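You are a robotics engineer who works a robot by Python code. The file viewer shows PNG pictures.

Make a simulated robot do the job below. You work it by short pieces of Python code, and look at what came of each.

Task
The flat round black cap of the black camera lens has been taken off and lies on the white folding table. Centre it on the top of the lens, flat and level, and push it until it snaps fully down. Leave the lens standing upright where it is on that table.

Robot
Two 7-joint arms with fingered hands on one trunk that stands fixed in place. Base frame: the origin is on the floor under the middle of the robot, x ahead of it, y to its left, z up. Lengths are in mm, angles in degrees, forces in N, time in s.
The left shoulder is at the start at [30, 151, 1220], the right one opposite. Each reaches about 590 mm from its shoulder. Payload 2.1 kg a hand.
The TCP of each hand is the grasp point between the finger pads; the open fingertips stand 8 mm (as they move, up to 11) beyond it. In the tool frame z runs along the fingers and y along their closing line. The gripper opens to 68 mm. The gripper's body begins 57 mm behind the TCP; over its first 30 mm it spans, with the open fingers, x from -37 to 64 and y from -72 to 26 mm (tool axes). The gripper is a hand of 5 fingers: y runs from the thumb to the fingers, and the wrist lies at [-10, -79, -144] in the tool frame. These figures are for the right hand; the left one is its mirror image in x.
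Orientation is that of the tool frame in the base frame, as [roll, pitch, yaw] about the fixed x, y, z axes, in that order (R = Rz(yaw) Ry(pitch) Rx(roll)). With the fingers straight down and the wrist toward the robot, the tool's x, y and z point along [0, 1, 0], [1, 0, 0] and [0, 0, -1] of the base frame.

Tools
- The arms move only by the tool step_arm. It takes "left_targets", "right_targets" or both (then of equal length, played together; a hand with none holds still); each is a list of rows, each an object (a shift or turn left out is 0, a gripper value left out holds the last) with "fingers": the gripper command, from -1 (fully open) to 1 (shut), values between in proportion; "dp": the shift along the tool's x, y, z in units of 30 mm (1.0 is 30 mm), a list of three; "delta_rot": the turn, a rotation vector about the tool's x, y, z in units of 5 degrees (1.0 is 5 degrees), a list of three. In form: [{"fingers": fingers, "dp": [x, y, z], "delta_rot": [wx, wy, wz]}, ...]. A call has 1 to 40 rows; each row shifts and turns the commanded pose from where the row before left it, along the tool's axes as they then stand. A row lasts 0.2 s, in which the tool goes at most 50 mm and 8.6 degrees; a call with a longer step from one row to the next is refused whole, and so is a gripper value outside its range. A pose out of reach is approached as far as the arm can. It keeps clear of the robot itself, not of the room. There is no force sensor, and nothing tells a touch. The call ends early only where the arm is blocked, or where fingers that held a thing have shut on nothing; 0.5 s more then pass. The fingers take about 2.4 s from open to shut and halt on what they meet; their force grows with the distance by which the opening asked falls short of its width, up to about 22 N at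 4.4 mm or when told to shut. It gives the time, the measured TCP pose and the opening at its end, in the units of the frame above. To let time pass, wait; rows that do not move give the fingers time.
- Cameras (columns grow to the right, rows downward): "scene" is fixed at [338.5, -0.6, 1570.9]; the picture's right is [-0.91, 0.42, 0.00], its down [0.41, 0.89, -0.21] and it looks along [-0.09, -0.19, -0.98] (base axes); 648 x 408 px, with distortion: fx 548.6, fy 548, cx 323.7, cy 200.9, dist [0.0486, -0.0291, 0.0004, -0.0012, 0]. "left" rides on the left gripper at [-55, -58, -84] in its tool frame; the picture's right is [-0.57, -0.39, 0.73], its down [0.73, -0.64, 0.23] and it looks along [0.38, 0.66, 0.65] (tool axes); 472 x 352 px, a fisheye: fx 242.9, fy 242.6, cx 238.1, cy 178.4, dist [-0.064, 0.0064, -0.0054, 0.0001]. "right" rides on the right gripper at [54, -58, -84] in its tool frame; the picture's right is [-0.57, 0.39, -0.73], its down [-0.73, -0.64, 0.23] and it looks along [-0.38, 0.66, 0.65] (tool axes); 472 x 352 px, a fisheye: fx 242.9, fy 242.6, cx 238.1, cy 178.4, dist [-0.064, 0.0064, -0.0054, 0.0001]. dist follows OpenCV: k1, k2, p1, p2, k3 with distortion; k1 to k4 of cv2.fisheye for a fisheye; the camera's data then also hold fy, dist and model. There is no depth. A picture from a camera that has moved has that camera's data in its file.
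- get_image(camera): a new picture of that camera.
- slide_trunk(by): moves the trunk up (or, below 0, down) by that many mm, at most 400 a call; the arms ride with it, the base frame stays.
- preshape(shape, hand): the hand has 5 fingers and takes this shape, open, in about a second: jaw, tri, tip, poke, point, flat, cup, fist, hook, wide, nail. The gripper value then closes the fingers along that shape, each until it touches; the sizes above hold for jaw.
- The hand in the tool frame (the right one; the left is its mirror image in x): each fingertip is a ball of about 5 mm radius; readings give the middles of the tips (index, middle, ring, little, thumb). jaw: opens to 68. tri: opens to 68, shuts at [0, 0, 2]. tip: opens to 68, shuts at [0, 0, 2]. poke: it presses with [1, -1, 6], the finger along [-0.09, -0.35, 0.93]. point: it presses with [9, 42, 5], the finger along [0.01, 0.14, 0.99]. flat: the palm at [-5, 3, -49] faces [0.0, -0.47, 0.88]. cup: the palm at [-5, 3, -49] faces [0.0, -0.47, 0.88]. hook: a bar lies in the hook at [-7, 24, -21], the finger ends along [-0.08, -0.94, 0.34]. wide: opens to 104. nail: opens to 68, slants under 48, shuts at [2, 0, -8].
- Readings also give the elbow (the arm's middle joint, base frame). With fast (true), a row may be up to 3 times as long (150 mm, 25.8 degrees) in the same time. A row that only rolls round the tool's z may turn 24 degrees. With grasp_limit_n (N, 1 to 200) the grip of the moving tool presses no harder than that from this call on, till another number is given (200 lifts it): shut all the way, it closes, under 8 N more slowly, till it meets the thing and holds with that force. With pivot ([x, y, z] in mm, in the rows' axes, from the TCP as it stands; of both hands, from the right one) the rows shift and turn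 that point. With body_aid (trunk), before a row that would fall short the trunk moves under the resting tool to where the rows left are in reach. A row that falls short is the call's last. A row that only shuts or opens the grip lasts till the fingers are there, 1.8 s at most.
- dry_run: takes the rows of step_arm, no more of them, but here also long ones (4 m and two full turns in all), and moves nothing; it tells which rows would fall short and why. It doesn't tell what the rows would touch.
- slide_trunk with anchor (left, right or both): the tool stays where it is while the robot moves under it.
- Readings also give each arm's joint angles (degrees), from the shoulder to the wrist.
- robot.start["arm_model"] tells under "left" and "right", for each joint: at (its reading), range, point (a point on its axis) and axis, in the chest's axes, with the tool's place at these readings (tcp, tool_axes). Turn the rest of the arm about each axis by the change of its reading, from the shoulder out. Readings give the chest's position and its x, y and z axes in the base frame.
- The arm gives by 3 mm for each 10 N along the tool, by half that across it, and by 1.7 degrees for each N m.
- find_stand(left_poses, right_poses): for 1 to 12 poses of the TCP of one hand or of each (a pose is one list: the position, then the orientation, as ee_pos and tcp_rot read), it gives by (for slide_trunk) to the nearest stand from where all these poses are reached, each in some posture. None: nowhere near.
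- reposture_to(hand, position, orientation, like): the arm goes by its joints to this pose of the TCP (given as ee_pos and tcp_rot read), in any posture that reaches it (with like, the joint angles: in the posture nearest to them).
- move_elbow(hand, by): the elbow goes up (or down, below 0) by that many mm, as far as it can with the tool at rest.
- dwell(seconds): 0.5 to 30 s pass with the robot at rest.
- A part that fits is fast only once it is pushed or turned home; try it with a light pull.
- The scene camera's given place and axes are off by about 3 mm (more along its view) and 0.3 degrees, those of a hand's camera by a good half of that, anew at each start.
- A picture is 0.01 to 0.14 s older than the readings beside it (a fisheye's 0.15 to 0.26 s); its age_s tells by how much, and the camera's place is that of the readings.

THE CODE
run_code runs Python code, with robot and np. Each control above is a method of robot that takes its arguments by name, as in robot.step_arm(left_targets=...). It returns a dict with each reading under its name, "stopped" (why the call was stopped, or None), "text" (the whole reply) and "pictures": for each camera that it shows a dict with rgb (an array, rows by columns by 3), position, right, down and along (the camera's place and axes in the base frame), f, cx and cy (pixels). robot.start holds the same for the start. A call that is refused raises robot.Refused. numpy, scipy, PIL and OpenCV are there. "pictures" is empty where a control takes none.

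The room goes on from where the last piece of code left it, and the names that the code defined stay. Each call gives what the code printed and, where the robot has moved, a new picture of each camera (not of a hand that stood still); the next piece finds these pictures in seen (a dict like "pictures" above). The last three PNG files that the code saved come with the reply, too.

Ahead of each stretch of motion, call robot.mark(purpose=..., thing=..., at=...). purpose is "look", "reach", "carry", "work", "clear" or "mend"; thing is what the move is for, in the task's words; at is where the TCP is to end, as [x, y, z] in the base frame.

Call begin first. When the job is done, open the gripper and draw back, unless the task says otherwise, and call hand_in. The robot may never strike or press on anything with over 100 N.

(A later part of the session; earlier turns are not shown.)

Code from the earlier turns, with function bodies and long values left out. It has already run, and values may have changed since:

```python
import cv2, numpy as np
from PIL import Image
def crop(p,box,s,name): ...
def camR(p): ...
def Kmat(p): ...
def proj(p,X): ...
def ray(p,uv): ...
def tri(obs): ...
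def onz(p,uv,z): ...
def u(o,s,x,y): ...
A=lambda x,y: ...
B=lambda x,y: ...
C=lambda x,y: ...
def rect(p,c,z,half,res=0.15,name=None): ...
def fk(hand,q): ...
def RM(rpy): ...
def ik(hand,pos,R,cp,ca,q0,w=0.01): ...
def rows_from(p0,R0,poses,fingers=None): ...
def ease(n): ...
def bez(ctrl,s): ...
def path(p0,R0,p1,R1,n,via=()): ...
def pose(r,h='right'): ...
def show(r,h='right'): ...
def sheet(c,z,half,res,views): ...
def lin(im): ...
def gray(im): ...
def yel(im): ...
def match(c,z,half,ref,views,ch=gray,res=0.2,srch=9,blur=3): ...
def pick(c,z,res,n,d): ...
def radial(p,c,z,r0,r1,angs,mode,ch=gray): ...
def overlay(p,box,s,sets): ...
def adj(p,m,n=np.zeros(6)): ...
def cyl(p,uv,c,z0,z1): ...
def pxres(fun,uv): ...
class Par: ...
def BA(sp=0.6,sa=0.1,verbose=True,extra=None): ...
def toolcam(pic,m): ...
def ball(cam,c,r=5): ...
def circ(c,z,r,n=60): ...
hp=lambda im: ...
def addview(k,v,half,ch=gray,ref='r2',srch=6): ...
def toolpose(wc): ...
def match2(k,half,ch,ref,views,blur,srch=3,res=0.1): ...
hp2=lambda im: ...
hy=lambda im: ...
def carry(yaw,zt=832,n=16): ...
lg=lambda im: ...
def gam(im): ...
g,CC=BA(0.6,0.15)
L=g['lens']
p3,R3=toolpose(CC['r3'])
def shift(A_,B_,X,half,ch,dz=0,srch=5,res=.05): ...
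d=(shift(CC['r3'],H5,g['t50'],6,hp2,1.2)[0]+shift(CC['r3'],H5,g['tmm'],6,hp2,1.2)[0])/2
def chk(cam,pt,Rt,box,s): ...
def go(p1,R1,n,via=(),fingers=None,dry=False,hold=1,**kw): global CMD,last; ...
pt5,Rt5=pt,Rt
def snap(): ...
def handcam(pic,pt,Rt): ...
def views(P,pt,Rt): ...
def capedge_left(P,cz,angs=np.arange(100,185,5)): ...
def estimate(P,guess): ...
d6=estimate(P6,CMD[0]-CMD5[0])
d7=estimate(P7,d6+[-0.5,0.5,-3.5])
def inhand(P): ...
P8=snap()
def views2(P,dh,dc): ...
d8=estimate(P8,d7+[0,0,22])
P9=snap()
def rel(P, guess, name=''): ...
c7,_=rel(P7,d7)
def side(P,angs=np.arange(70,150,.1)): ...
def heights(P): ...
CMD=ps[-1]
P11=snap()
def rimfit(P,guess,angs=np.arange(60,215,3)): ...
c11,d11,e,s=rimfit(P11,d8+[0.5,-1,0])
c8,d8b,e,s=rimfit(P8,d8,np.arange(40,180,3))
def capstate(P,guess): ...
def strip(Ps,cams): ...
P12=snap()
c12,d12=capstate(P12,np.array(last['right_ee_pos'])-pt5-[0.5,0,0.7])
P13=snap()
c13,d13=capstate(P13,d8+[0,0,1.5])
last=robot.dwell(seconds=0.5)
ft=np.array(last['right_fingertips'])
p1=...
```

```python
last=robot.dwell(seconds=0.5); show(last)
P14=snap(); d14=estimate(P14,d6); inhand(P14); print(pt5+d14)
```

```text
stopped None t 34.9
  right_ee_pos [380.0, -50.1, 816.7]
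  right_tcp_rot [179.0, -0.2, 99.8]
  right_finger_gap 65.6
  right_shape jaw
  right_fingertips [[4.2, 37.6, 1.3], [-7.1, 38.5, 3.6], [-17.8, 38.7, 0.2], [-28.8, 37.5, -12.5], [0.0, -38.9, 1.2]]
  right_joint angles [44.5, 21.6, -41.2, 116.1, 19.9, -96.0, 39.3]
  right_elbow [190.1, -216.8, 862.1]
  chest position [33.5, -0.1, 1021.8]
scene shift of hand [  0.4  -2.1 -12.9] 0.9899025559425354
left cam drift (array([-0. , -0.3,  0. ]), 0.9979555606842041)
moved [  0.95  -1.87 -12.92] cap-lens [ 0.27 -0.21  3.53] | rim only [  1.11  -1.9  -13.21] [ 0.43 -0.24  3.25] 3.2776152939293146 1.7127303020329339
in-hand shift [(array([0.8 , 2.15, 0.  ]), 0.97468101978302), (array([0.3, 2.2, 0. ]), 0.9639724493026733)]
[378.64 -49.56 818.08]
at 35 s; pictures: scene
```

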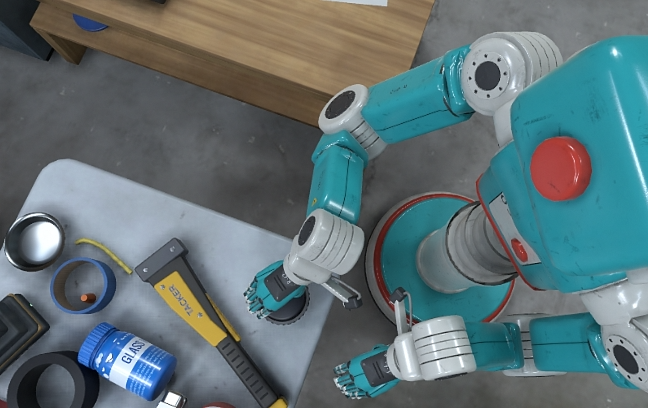

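```python
pg3=CMD[0]+[0,0,-0.8]; Rg=CMD[1]
robot.mark(purpose="mend",thing="lens cap",at=(pg3+[0,0,4]).tolist())
rows=rows_from(*CMD,[(pg3,Rg)]*4,[-1,-0.8,-0.62,-0.62])
last=robot.step_arm(right_targets=rows,grasp_limit_n=12); CMD=(pg3,Rg); show(last)
go(pg3+[0,0,4],Rg,3,hold=2)
P15=snap(); d15=estimate(P15,d14+[0,0,3.2]); inhand(P15); print(pt5+d15)
strip((P8,P11,P14,P15),(c8,c11,handcam(P15['right'],pt5+d15,Rt5)))
```

```text
stopped None t 36.2
  right_ee_pos [378.5, -50.1, 816.9]
  right_tcp_rot [179.0, -0.2, 99.8]
  right_finger_gap 60.6
  right_shape jaw
  right_fingertips [[3.6, 34.8, 2.6], [-8.3, 35.4, 2.4], [-17.9, 31.9, -0.3], [-28.2, 30.4, -9.4], [-0.4, -30.4, 2.9]]
  right_joint angles [44.2, 21.7, -41.2, 116.2, 19.8, -95.8, 39.3]
  right_elbow [191.5, -213.1, 864.6]
  right joints allow a turn about the tool's z of [60.0, -160.0]
  chest position [33.2, -0.1, 1021.8]
cmd [378.1 -50.7 821.2] [178.8   0.  100. ]
stopped None t 37.2
  right_ee_pos [378.6, -49.5, 818.0]
  right_tcp_rot [179.0, -0.2, 99.8]
  right_finger_gap 60.0
  right_shape jaw
  right_fingertips [[3.6, 34.8, 2.6], [-8.3, 35.4, 2.4], [-17.6, 30.6, 1.0], [-27.1, 30.9, -8.9], [-0.4, -30.4, 2.9]]
  right_joint angles [44.6, 21.5, -41.2, 116.3, 20.0, -96.3, 39.3]
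  right_elbow [192.6, -213.3, 864.2]
  right joints allow a turn about the tool's z of [30.0, -160.0]
  chest position [34.0, -0.2, 1021.8]
scene shift of hand [ 0.3  -1.9  -9.72] 0.9922492504119873
left cam drift (array([-0.5,  0.1,  0. ]), 0.9969756007194519)
moved [ 10.97  -3.72 -28.52] cap-lens [ 10.29  -2.06 -12.07] | rim only [ 11.83  -3.95 -30.17] [ 11.15  -2.29 -13.72] 123.7401249613068 82.31743522019144
in-hand shift [(array([1.5 , 1.05, 0.  ]), 0.9792999625205994), (array([0.95, 1.25, 0.  ]), 0.9538035988807678)]
[388.66 -51.4  802.48]
at 37 s; pictures: scene, right, b.png, a.png
```

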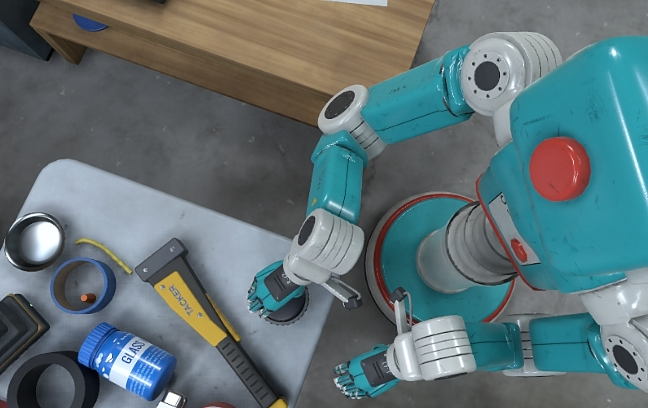

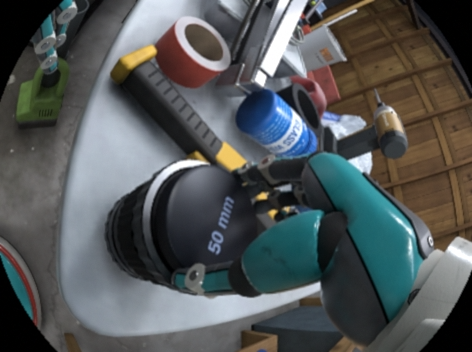

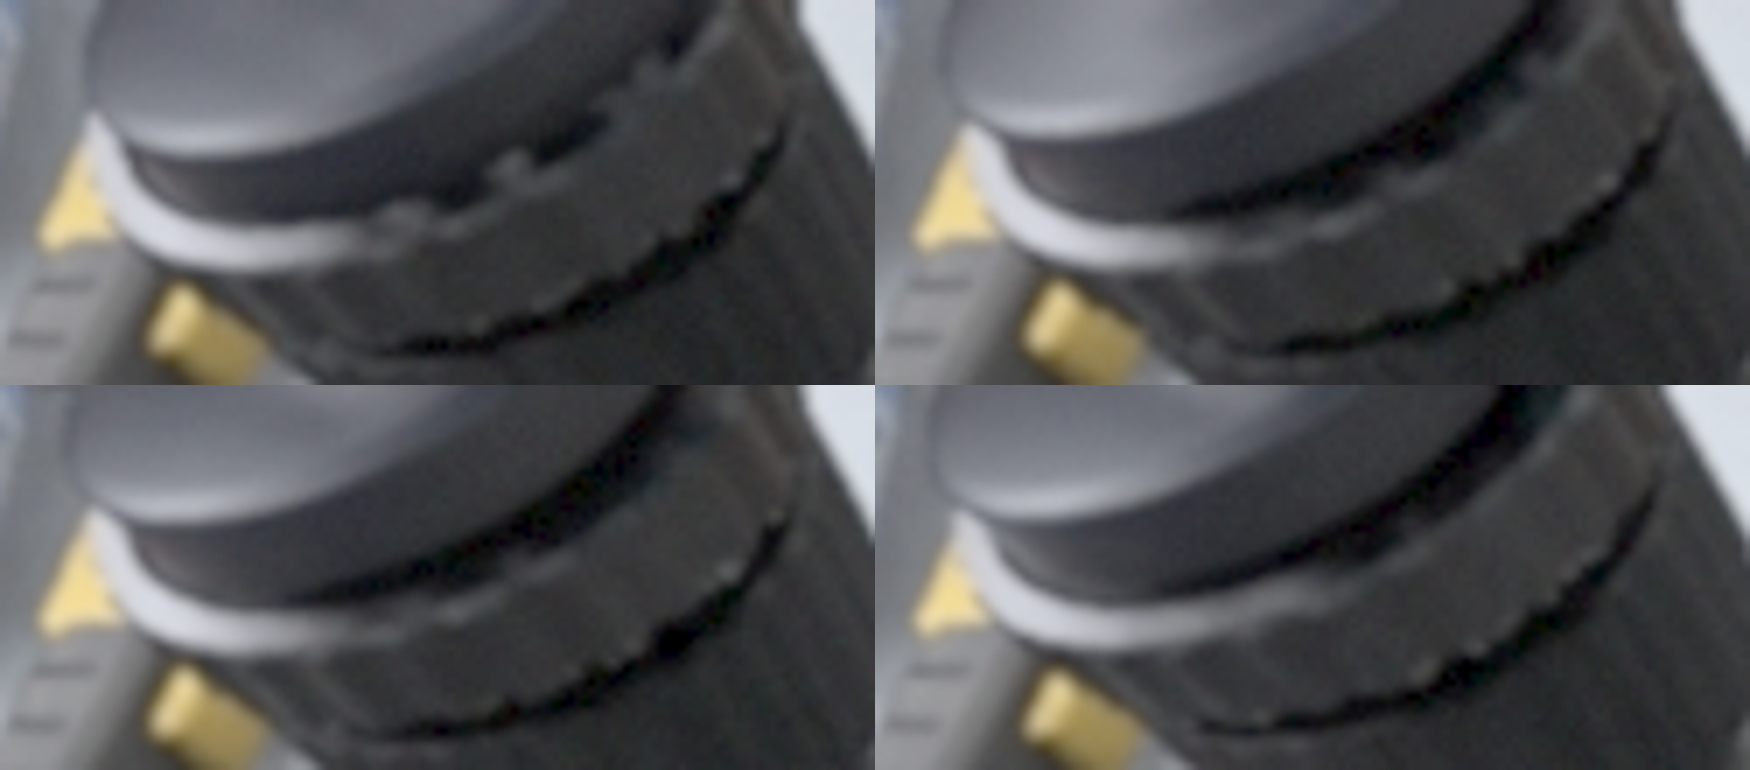

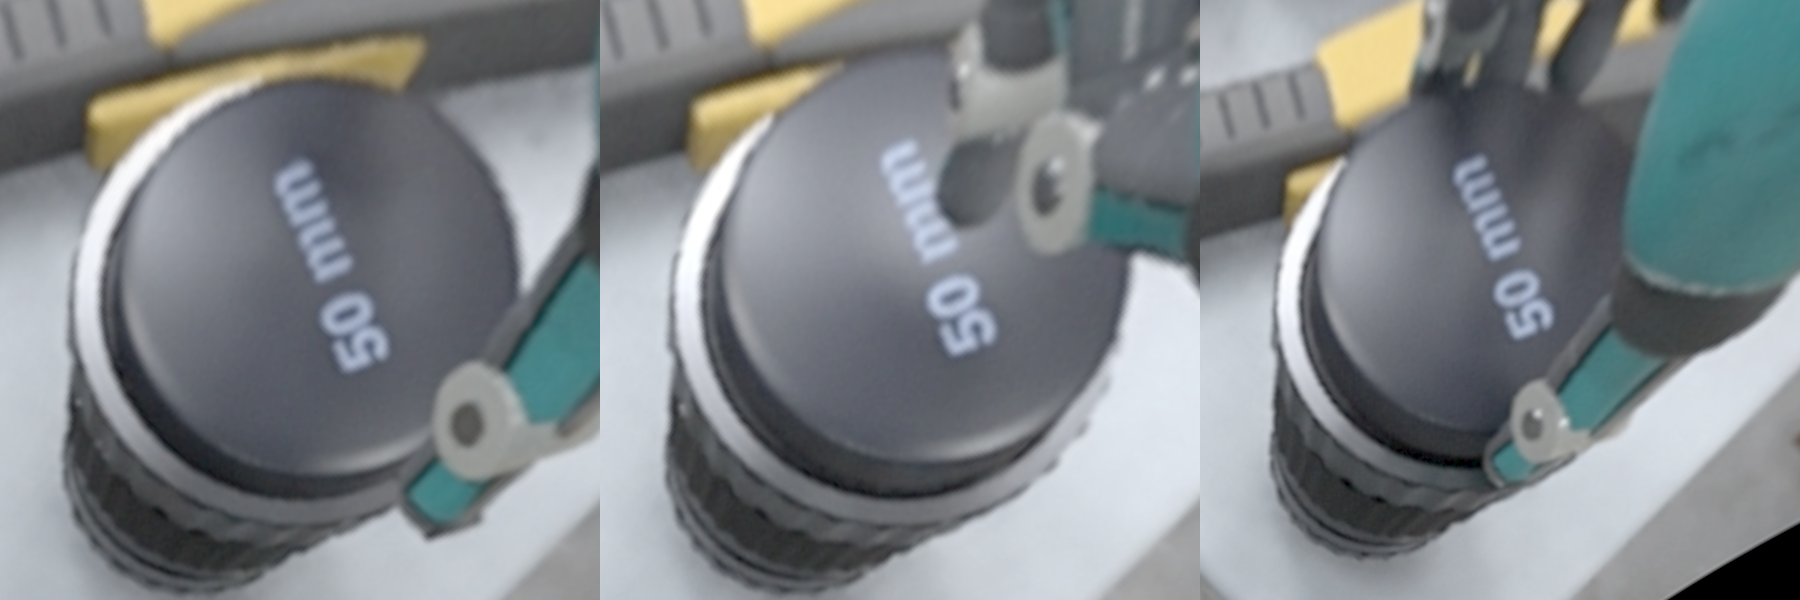

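```python
def pixshift(A_,B_,box,ch=gray):
    a=ch(A_);b=ch(B_);m=np.zeros(a.shape,np.uint8);m[box[1]:box[3],box[0]:box[2]]=255
    W=np.eye(2,3,dtype=np.float32)
    cc,W=cv2.findTransformECC(a,b,W,cv2.MOTION_TRANSLATION,(3,100,1e-6),m,3); return W[:,2],round(cc,3)
for nm,box in (('base left',(325,72,360,102)),('base right',(380,40,410,90)),('ring',(272,22,310,45)),('tacker end',(205,115,255,150)),('tape',(175,60,240,115))):
    print(nm,pixshift(P14['left']['rgb'],P15['left']['rgb'],box),'| P8->P14',pixshift(P8['left']['rgb'],P14['left']['rgb'],box))
for X in ([352,-36,722],[372,-17,806]):
    print('px per mm x,y,z',[(proj(CC['l5'],np.array(X)+e)-proj(CC['l5'],X))[0] for e in np.eye(3)])
for nm,box in (('tacker end',(105,42,160,85)),('yellow',(215,135,250,165)),('ring',(140,160,185,230)),('lens base',(100,200,125,270)),('text',(205,195,238,255))):
    print(nm,pixshift(P14['right']['rgb'],P15['right']['rgb'],box))
c14,_=capstate(P14,d14);c15,d15=capstate(P15,d14+[0,0,-0.8])
ims=[np.array(Image.fromarray(gam(P['left']['rgb'])).crop((255,0,425,115)).resize((850,575),Image.BICUBIC)) for P in (P14,P15)]
Image.fromarray(np.hstack(ims)).save('a.png')
ims=[np.array(Image.fromarray(gam(P['right']['rgb'])).crop((100,150,270,310)).resize((850,800),Image.BICUBIC)) for P in (P14,P15)]
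Image.fromarray(np.hstack(ims)).save('b.png')
```

```text
base left (array([-0.32, -1.34], dtype=float32), 0.999) | P8->P14 (array([ 0.63, -0.02], dtype=float32), 1.0)
base right (array([-0.63, -1.45], dtype=float32), 0.999) | P8->P14 (array([ 0.46, -0.33], dtype=float32), 0.999)
ring (array([-1.1, -0.4], dtype=float32), 0.98) | P8->P14 (array([ 0.4 , -0.15], dtype=float32), 0.987)
tacker end (array([-0.08,  0.13], dtype=float32), 1.0) | P8->P14 (array([0.2 , 0.02], dtype=float32), 0.997)
tape (array([-0.01,  0.09], dtype=float32), 0.998) | P8->P14 (array([0.02, 0.01], dtype=float32), 1.0)
px per mm x,y,z [array([-0.91, -0.59]), array([-0.64,  0.89]), array([-0.33, -0.65])]
px per mm x,y,z [array([-0.98, -0.32]), array([-0.94,  1.16]), array([-1.03, -0.98])]
tacker end (array([-0.36,  0.56], dtype=float32), 0.999)
yellow (array([-0.67,  0.73], dtype=float32), 0.996)
ring (array([ 0.84, -1.05], dtype=float32), 0.993)
lens base (array([1.32, 0.64], dtype=float32), 0.998)
text (array([ 1.07, -1.99], dtype=float32), 0.985)
hand [378.86 -49.59 817.69] rim rms 0.04 text shift vs P8 (array([ 2.75, -1.1 ,  0.  ]), 0.9794549345970154)
hand [377.37 -49.68 818.66] rim rms 0.05 text shift vs P8 (array([ 3.25, -1.45,  0.  ]), 0.9671894311904907)
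at 37 s; pictures: a.png, b.png
```

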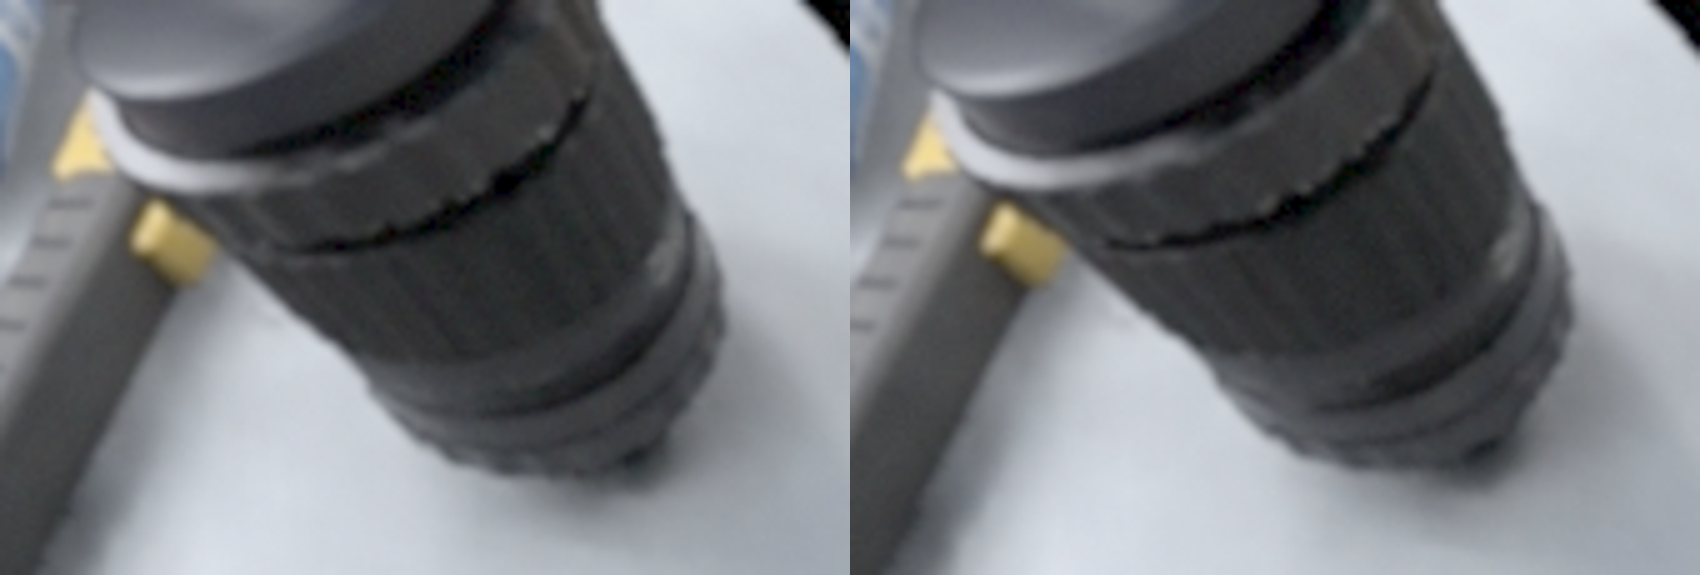

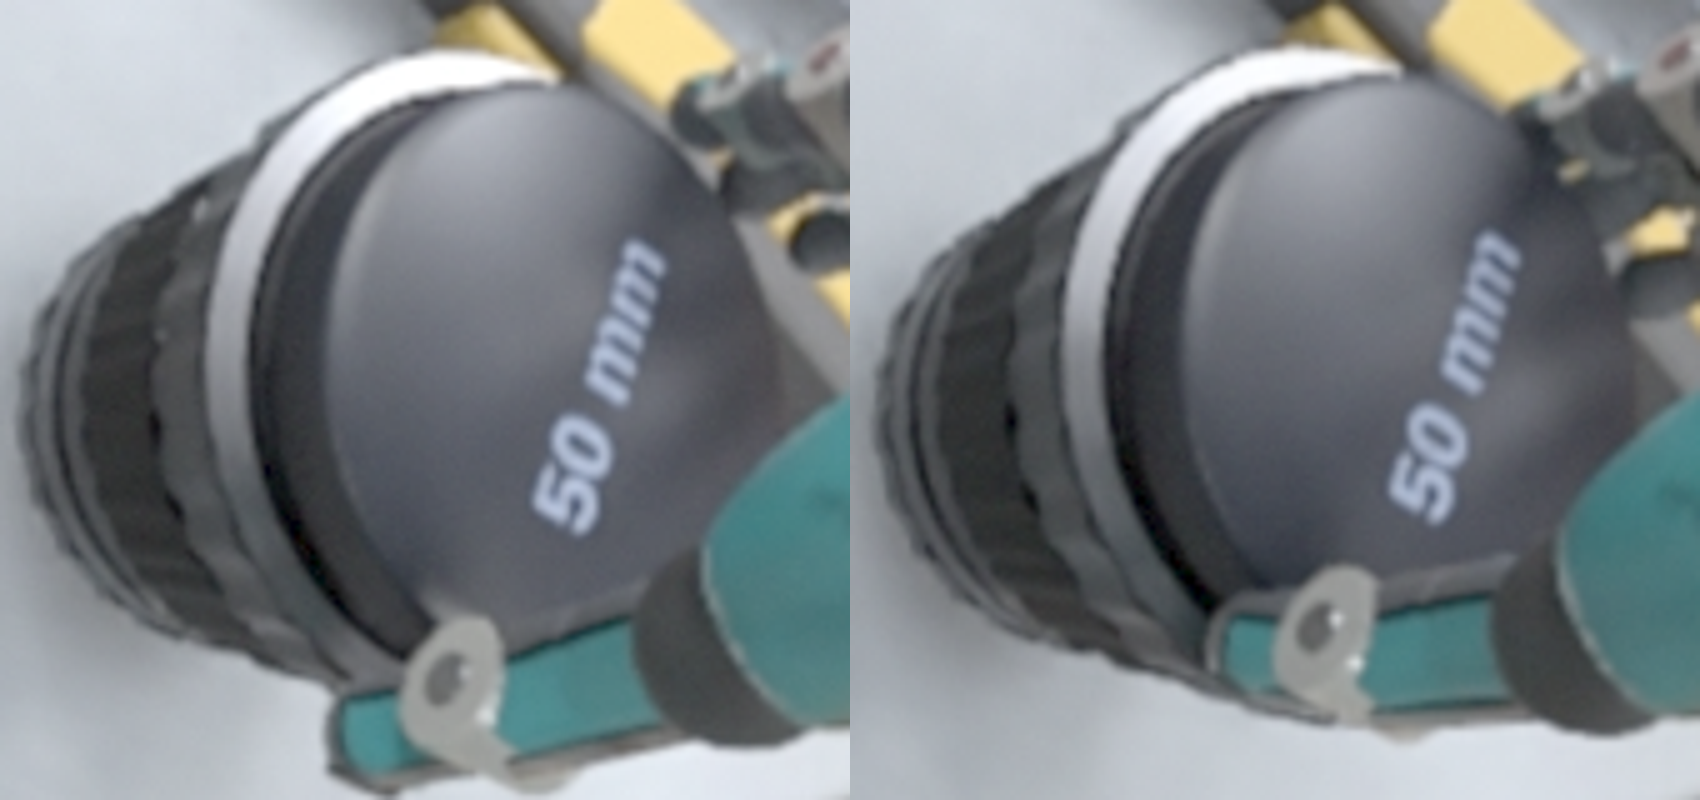

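```python
p1=np.array([CMD[0][0]-0.5,CMD[0][1],809.7])
robot.mark(purpose="work",thing="lens cap",at=p1.tolist())
go(p1,Rg,8,via=[p1+[0,0,6]],hold=3,grasp_limit_n=20)
P16=snap(); c16,d16=capstate(P16,np.array([d15[0],d15[1],last['right_ee_pos'][2]+0.8-pt5[2]])); inhand(P16)
strip((P8,P14,P15,P16),(c7,c15,c16))
```

```text
cmd [377.6 -50.7 809.7] [178.8   0.  100. ]
stopped None t 39.7
  right_ee_pos [379.0, -51.1, 815.1]
  right_tcp_rot [178.3, -0.2, 99.6]
  right_finger_gap 59.2
  right_shape jaw
  right_fingertips [[3.6, 34.8, 2.6], [-8.1, 34.2, 2.3], [-17.6, 30.6, 1.0], [-27.1, 30.9, -8.9], [-0.9, -30.5, 2.7]]
  right_joint angles [43.7, 21.7, -41.4, 115.6, 19.2, -94.5, 39.2]
  right_elbow [186.7, -213.5, 861.1]
  right joints allow a turn about the tool's z of [40.0, -160.0]
  chest position [30.8, -1.5, 1020.2]
hand [377.67 -49.1  815.74] rim rms 0.05 text shift vs P8 (array([ 3.15, -1.55,  0.  ]), 0.9731409549713135)
in-hand shift [(array([-0.  , -1.35,  0.  ]), 0.989618182182312), (array([-0.05, -1.5 ,  0.  ]), 0.974863588809967)]
at 40 s; pictures: scene, right, b.png, a.png
```

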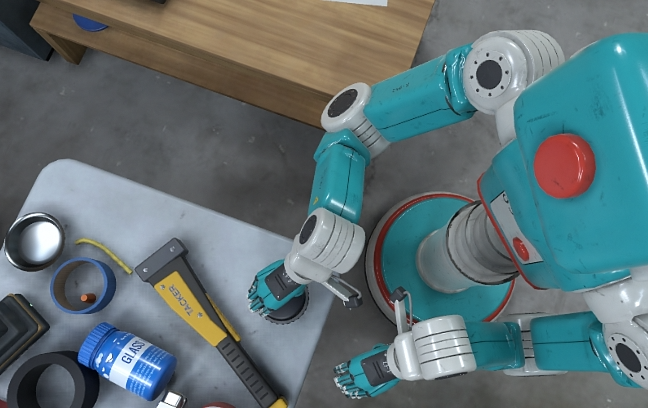

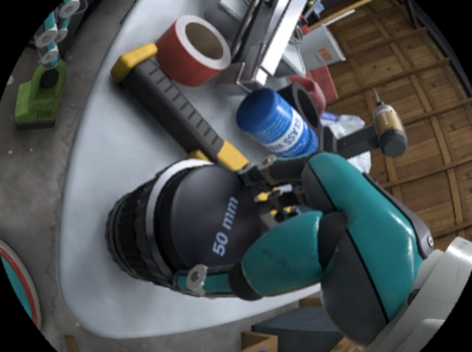

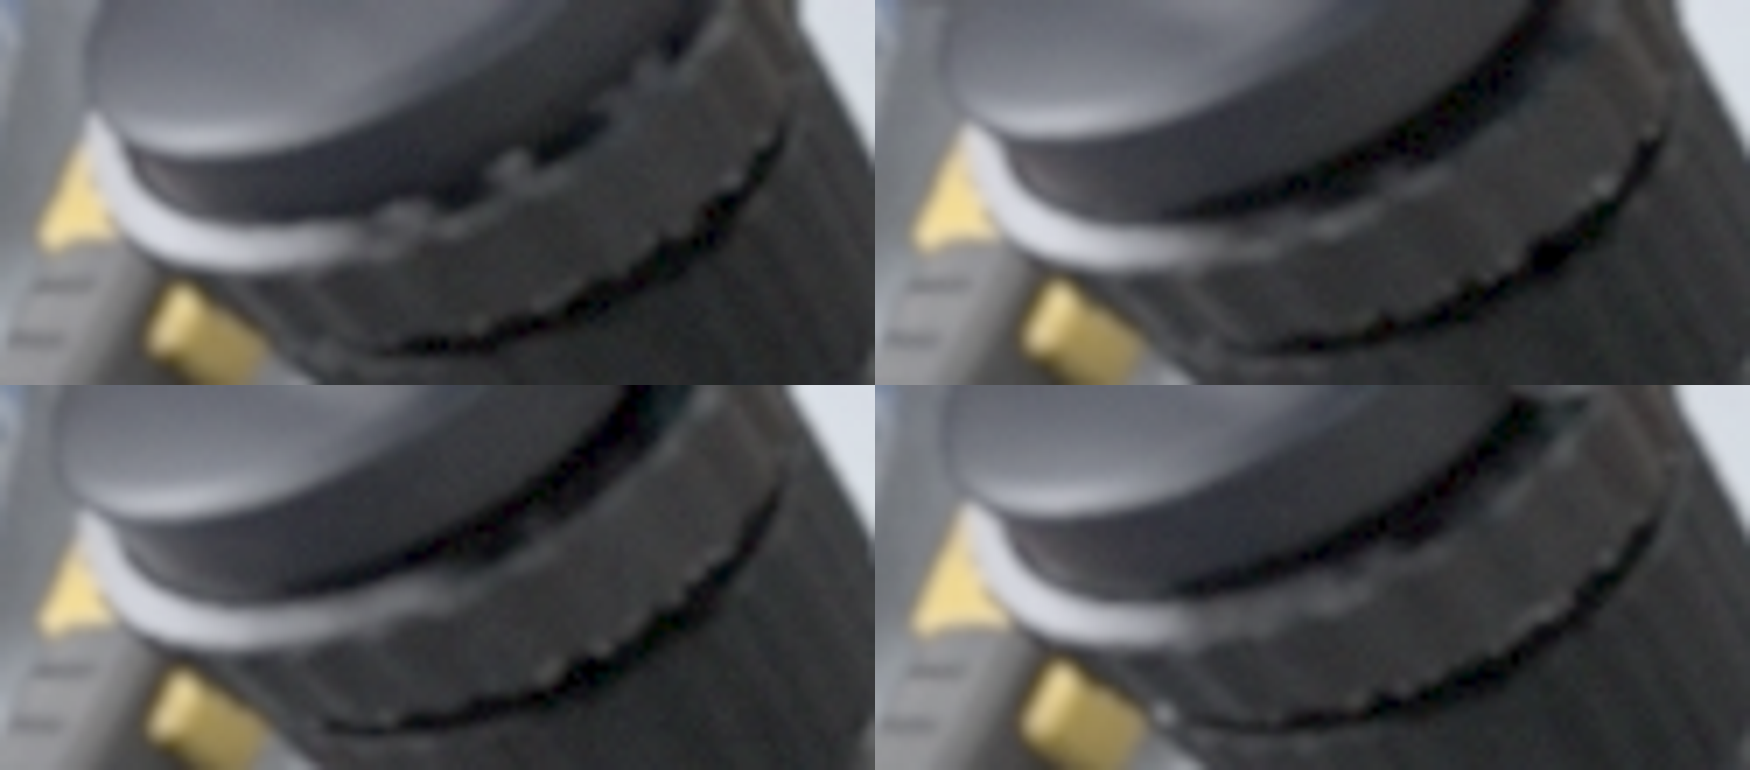

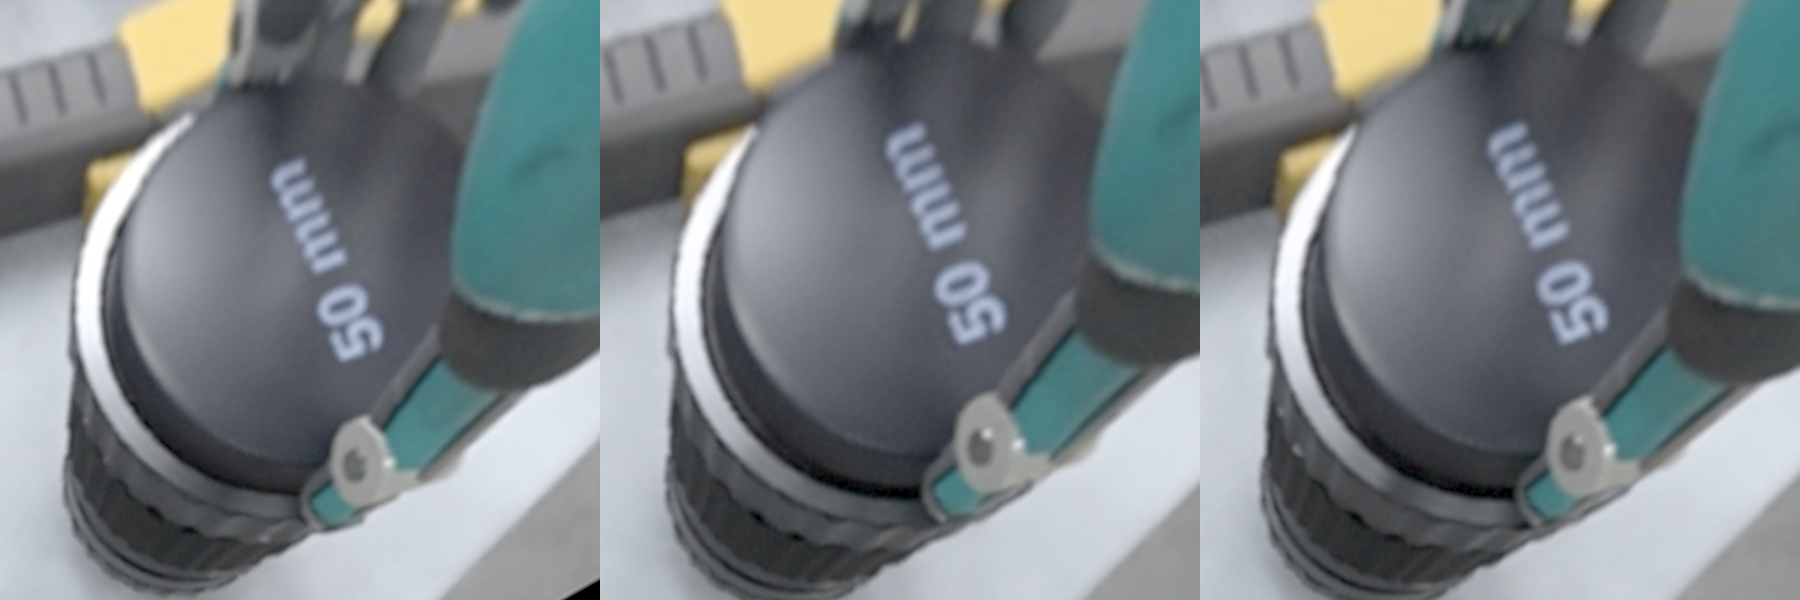

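```python
def polar(cam,z,r0=24,r1=40,res=0.05,da=0.25):
    a=np.radians(np.arange(0,360,da));rs=np.arange(r1,r0,-res)
    X=np.c_[(L[0]+np.outer(rs,np.cos(a))).ravel(),(L[1]+np.outer(rs,np.sin(a))).ravel(),np.full(len(a)*len(rs),z)]
    uv=proj(cam,X).astype(np.float32)
    im=gam(cv2.remap(cam['rgb'],uv[:,0].reshape(len(rs),-1),uv[:,1].reshape(len(rs),-1),cv2.INTER_CUBIC))
    im[int((r1-30.4)/res),::12]=(255,255,0); return im
Image.fromarray(np.vstack([polar(c8,814.2),polar(c13,817.4),polar(c11,817.4)])).save('a.png')
def lcam(P):
    l=dict(CC['l5']);l['rgb']=P['left']['rgb']
    e=radial(l,L,L[2],28,36,np.arange(64,112,2),'up'); return l
Image.fromarray(np.vstack([polar(adj(P['scene'],g['scene']),z) for P,z in ((P9,810),(P11,810),(P12,810))])).save('b.png')
Image.fromarray(np.vstack([polar(lcam(P),z)[:,0:900] for P,z in ((P8,814.2),(P13,817.4),(P13,808.9))])).save('c.png')
```

```text
at 40 s; pictures: a.png, b.png, c.png
```

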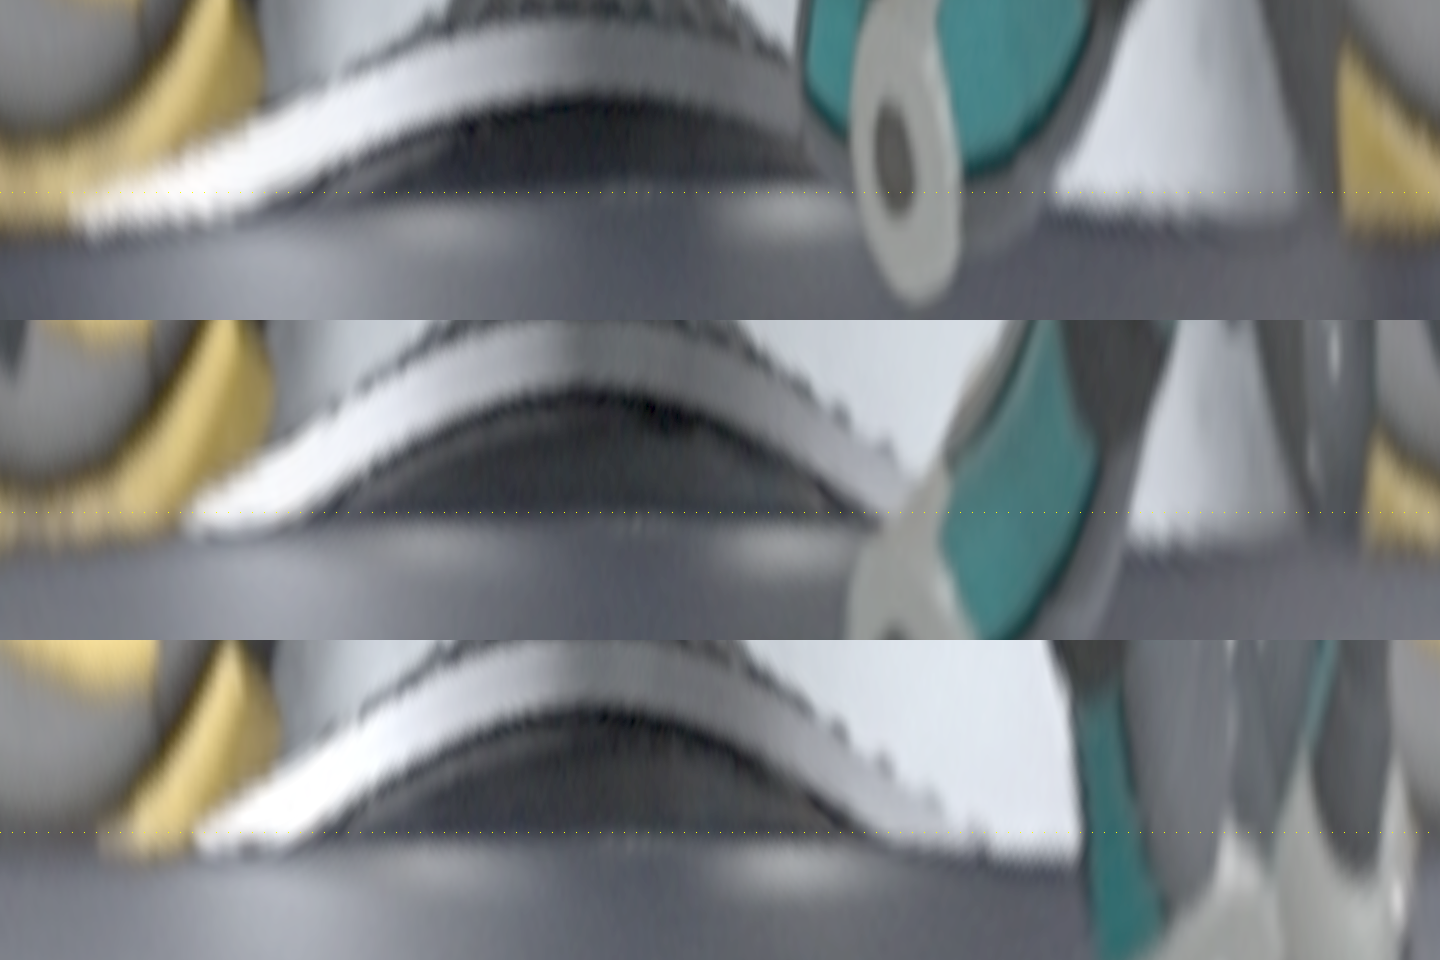

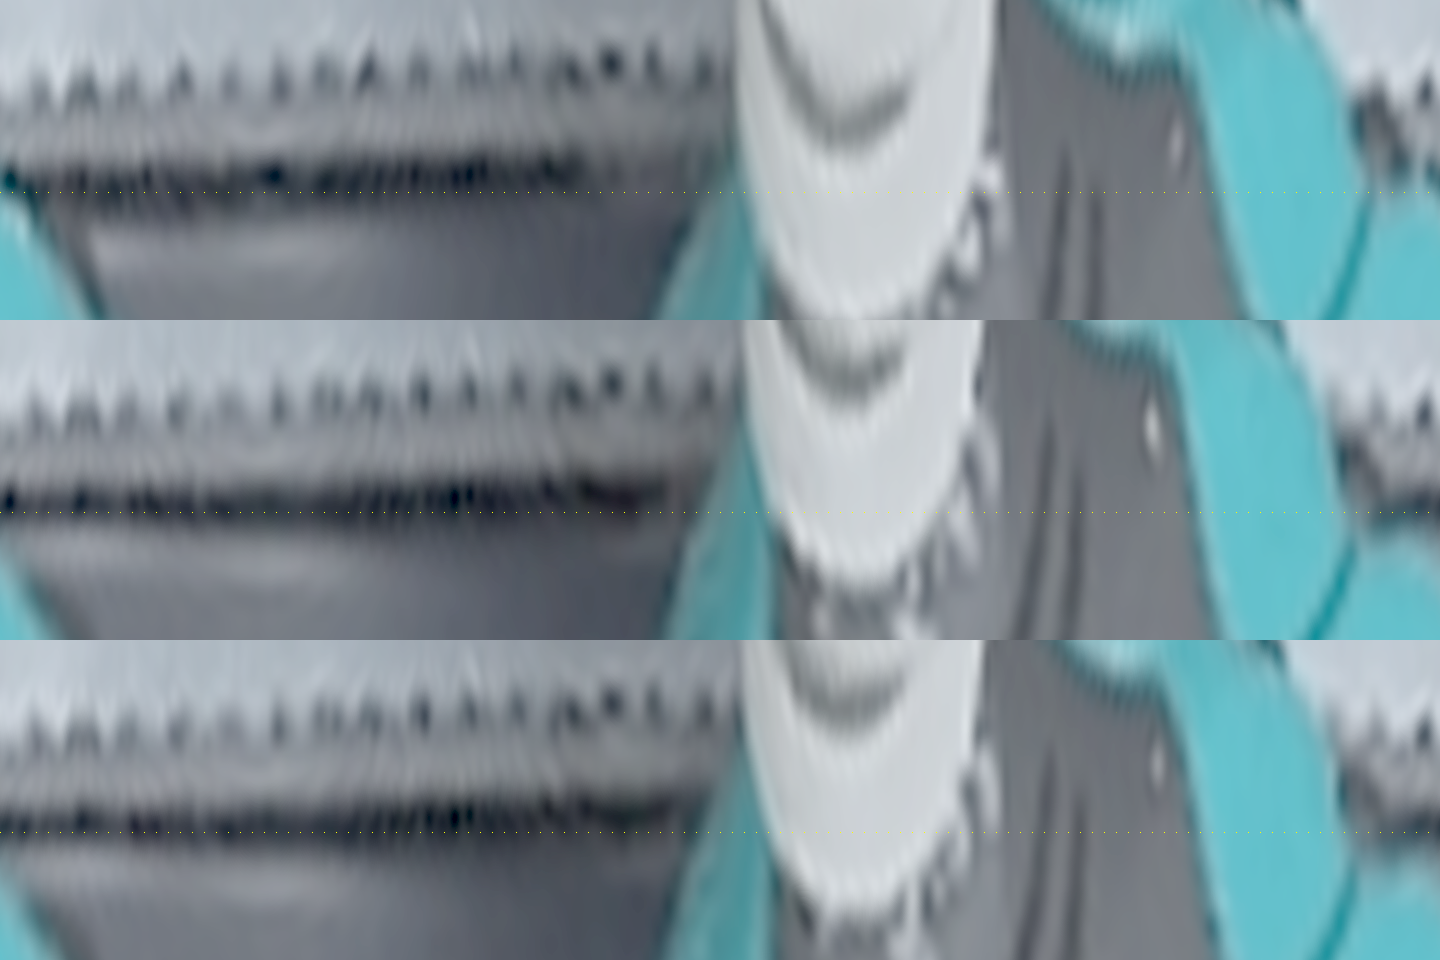

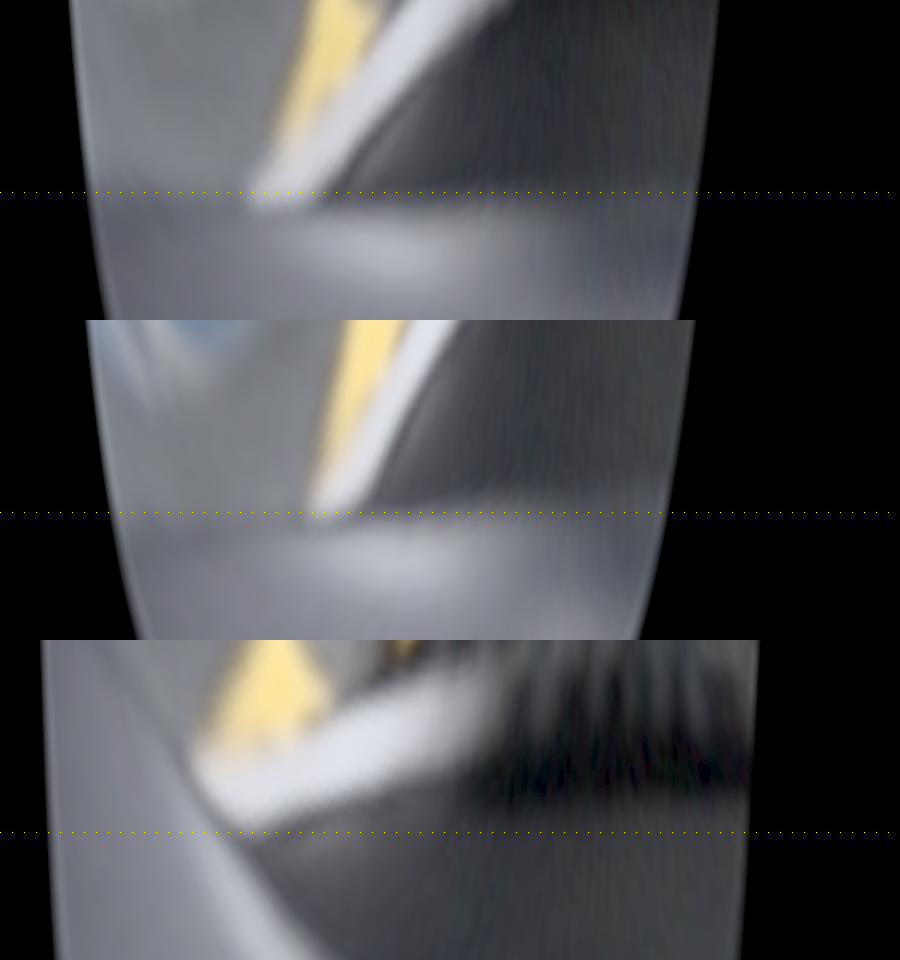

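```python
p0=CMD[0]; pa=np.array([377.6,-50.5,815.2]); pb=np.array([378.0,-50.0,833.0])
robot.mark(purpose="mend",thing="lens cap",at=pb.tolist())
rows=rows_from(p0,Rg,path(p0,Rg,pa,Rg,3))+[{"fingers":-1}]+rows_from(pa,Rg,path(pa,Rg,pb,Rg,4))+[{"fingers":-0.06},{"dp":[0,0,0]}]
last=robot.step_arm(right_targets=rows,grasp_limit_n=200); CMD=(pb,Rg); show(last)
P17=snap(); c17,d17=capstate(P17,np.array([0.3,-1.4,2.0]))
strip((P8,P14,P16,P17),(c8,c13,c17))
```

```text
stopped None t 43.4
  right_ee_pos [377.7, -49.5, 831.9]
  right_tcp_rot [179.0, -0.1, 99.8]
  right_finger_gap 25.0
  right_shape jaw
  right_fingertips [[3.9, 15.6, 1.4], [-6.1, 19.0, 1.9], [-17.8, 24.4, 0.0], [-27.8, 24.2, -7.7], [1.1, -10.7, 1.1]]
  right_joint angles [46.4, 20.7, -40.3, 117.3, 21.1, -99.4, 39.3]
  right_elbow [196.7, -213.3, 868.1]
  right joints allow a turn about the tool's z of [30.0, -200.0]
  chest position [33.3, 0.2, 1020.9]
hand [377.05 -47.11 832.6 ] rim rms 0.04 text shift vs P8 (array([ 2.6 , -0.95,  0.  ]), 0.7187950611114502)
at 44 s; pictures: scene, right, b.png, a.png
```

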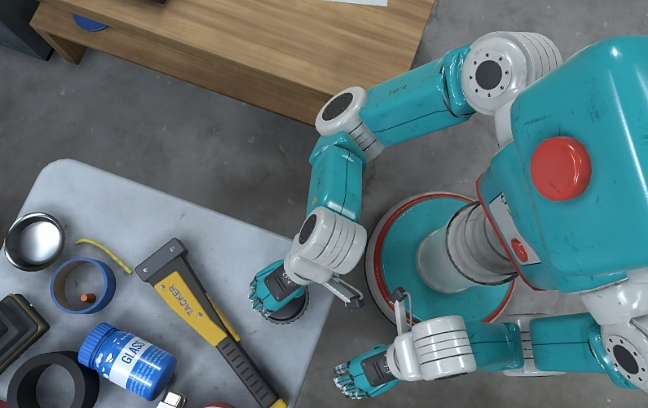

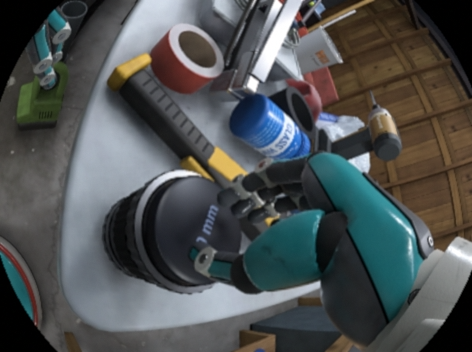

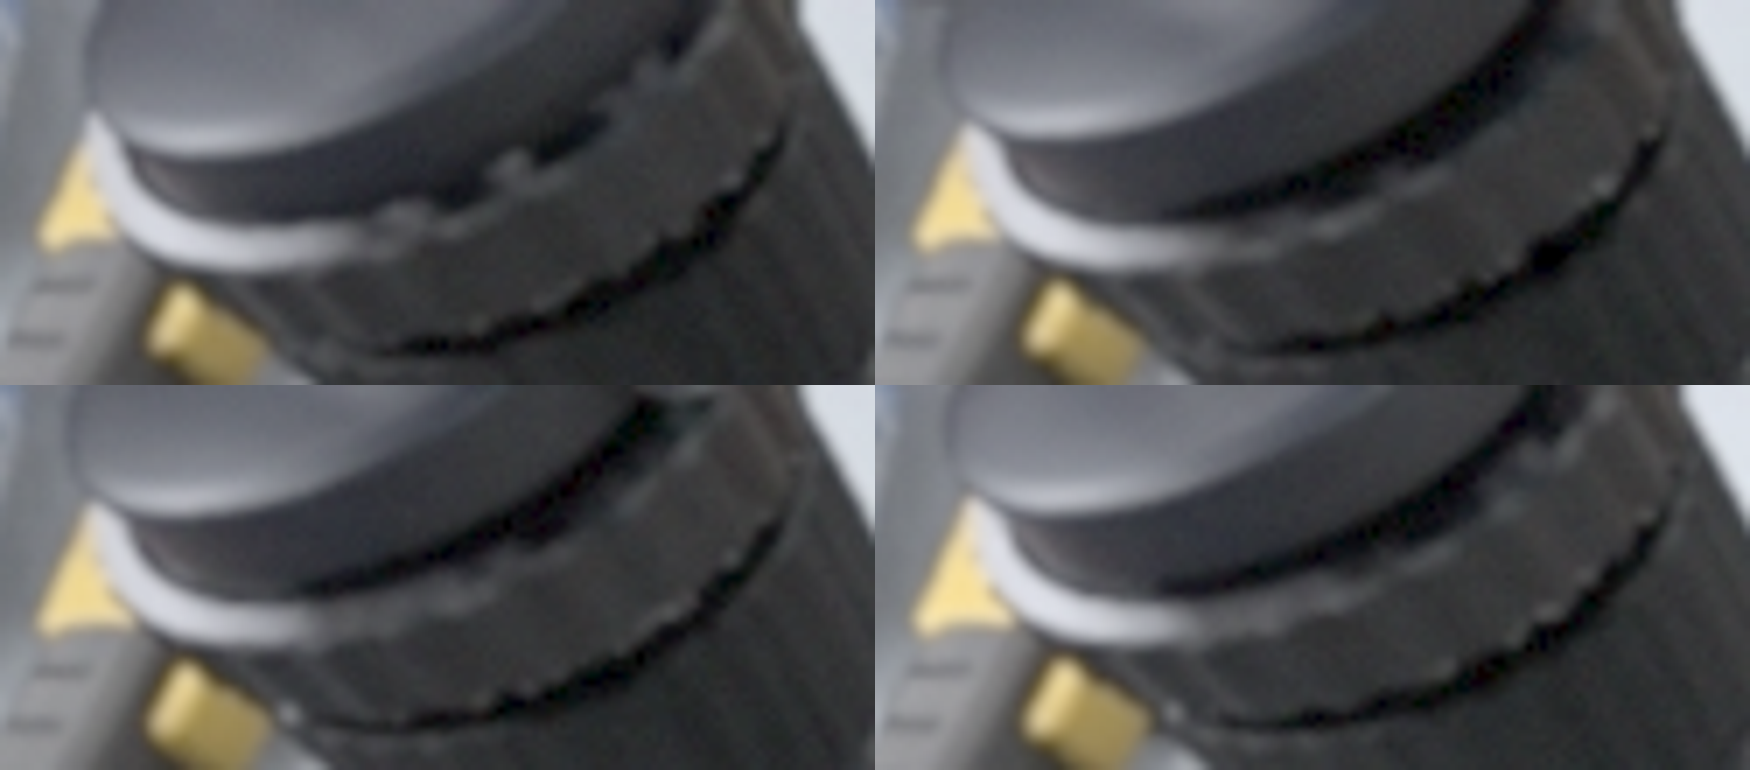

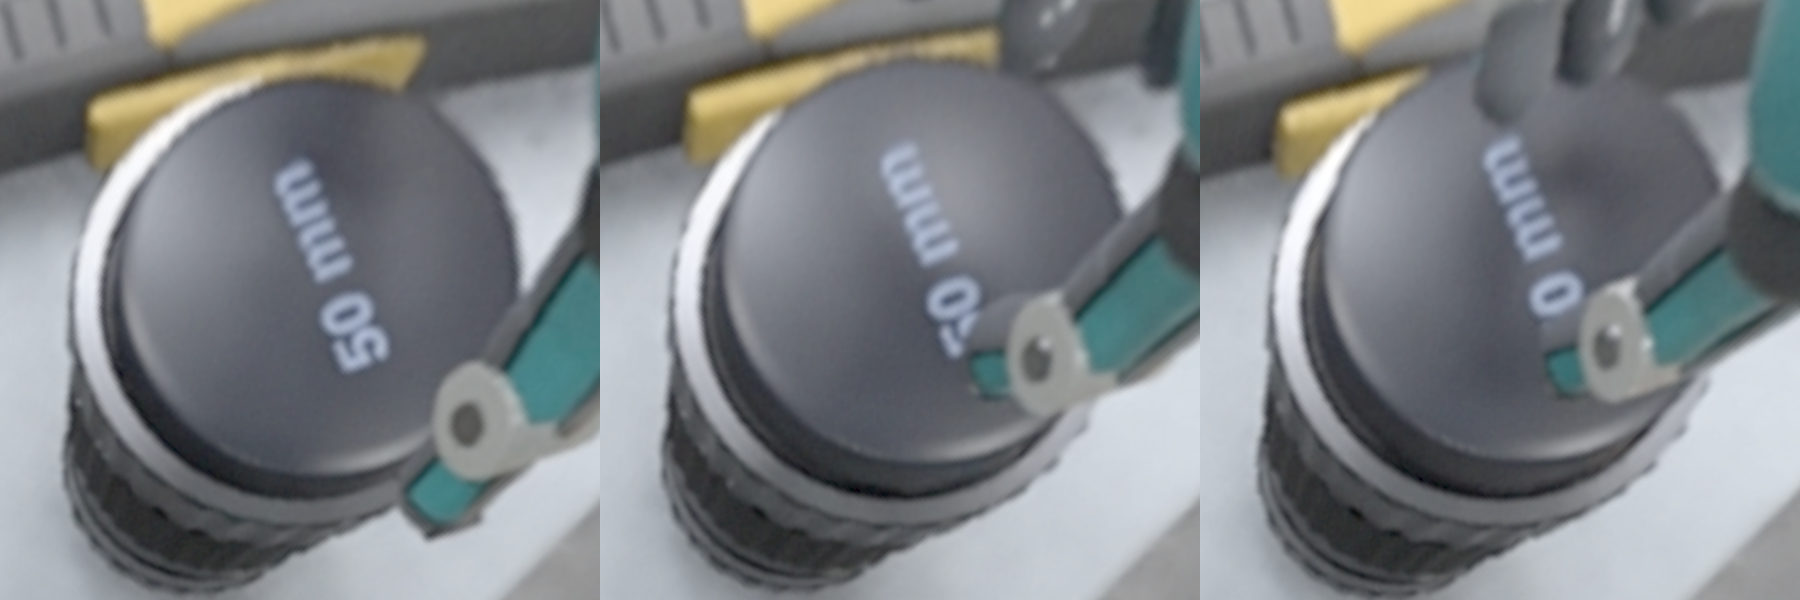

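```python
last=robot.dwell(seconds=0.8); show(last)
P17=snap(); c17,d17=capstate(P17,d17)
```

```text
stopped None t 44.3
  right_ee_pos [377.7, -49.5, 831.9]
  right_tcp_rot [179.0, -0.1, 99.8]
  right_finger_gap 35.0
  right_shape jaw
  right_fingertips [[3.5, 21.8, 2.9], [-6.4, 22.4, 2.4], [-17.8, 24.4, 0.0], [-27.8, 24.2, -7.7], [-0.1, -23.2, 2.2]]
  right_joint angles [46.4, 20.7, -40.3, 117.3, 21.1, -99.4, 39.3]
  right_elbow [196.7, -213.3, 868.1]
  chest position [33.3, 0.2, 1020.9]
hand [377.06 -47.11 832.53] rim rms 0.04 text shift vs P8 (array([ 2.6, -1. ,  0. ]), 0.9723910093307495)
at 44 s; pictures: scene, right
```

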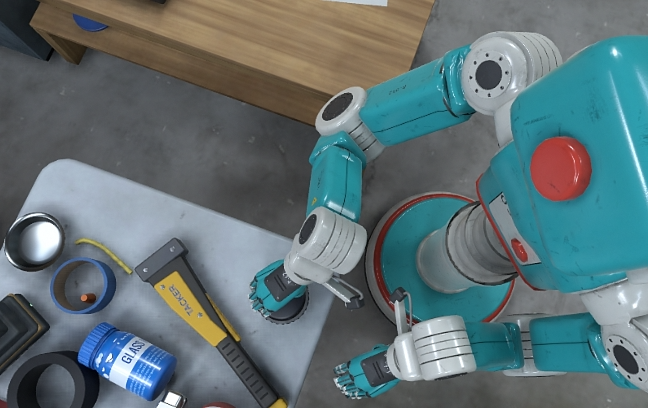

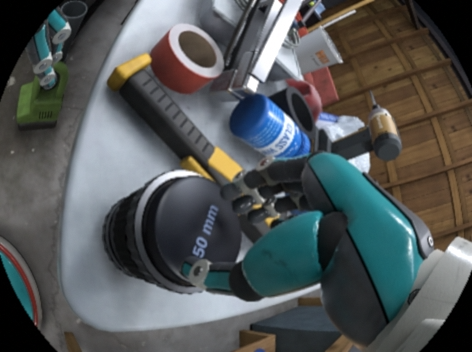

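```python
Rp=RM([179.8,0,100])
p1=np.array([CMD[0][0]+1.2,CMD[0][1]-1.9,815.2])
robot.mark(purpose="work",thing="lens cap",at=p1.tolist())
zs=[831,828.5,826.3,824,821.8,819.7,817.8,816.2,815.2,815.2,815.2,815.2]
ps=[(np.array([p1[0],p1[1],z]),Rp) for z in zs]
last=robot.step_arm(right_targets=rows_from(*CMD,ps)); CMD=ps[-1]; show(last)
P18=snap(); c18,d18=capstate(P18,np.array([d17[0]+1.5,d17[1]-1.9,last['right_ee_pos'][2]+1.3-pt5[2]]))
strip((P8,P16,P17,P18),(c8,c17,c18))
```

```text
stopped None t 46.8
  right_ee_pos [381.1, -50.3, 824.1]
  right_tcp_rot [179.0, -0.1, 99.7]
  right_finger_gap 36.5
  right_shape jaw
  right_fingertips [[4.2, 22.3, 1.9], [-7.9, 22.4, 2.4], [-17.8, 24.4, 0.0], [-27.8, 24.2, -7.7], [0.3, -23.8, 1.2]]
  right_joint angles [45.5, 21.1, -40.3, 115.2, 20.9, -96.8, 38.5]
  right_elbow [194.5, -211.0, 863.8]
  right joints allow a turn about the tool's z of [30.0, -160.0]
  chest position [30.2, 0.1, 1021.3]
hand [378.93 -49.3  825.04] rim rms 0.04 text shift vs P8 (array([ 2.65, -1.15,  0.  ]), 0.978456974029541)
at 47 s; pictures: scene, right, b.png, a.png
```

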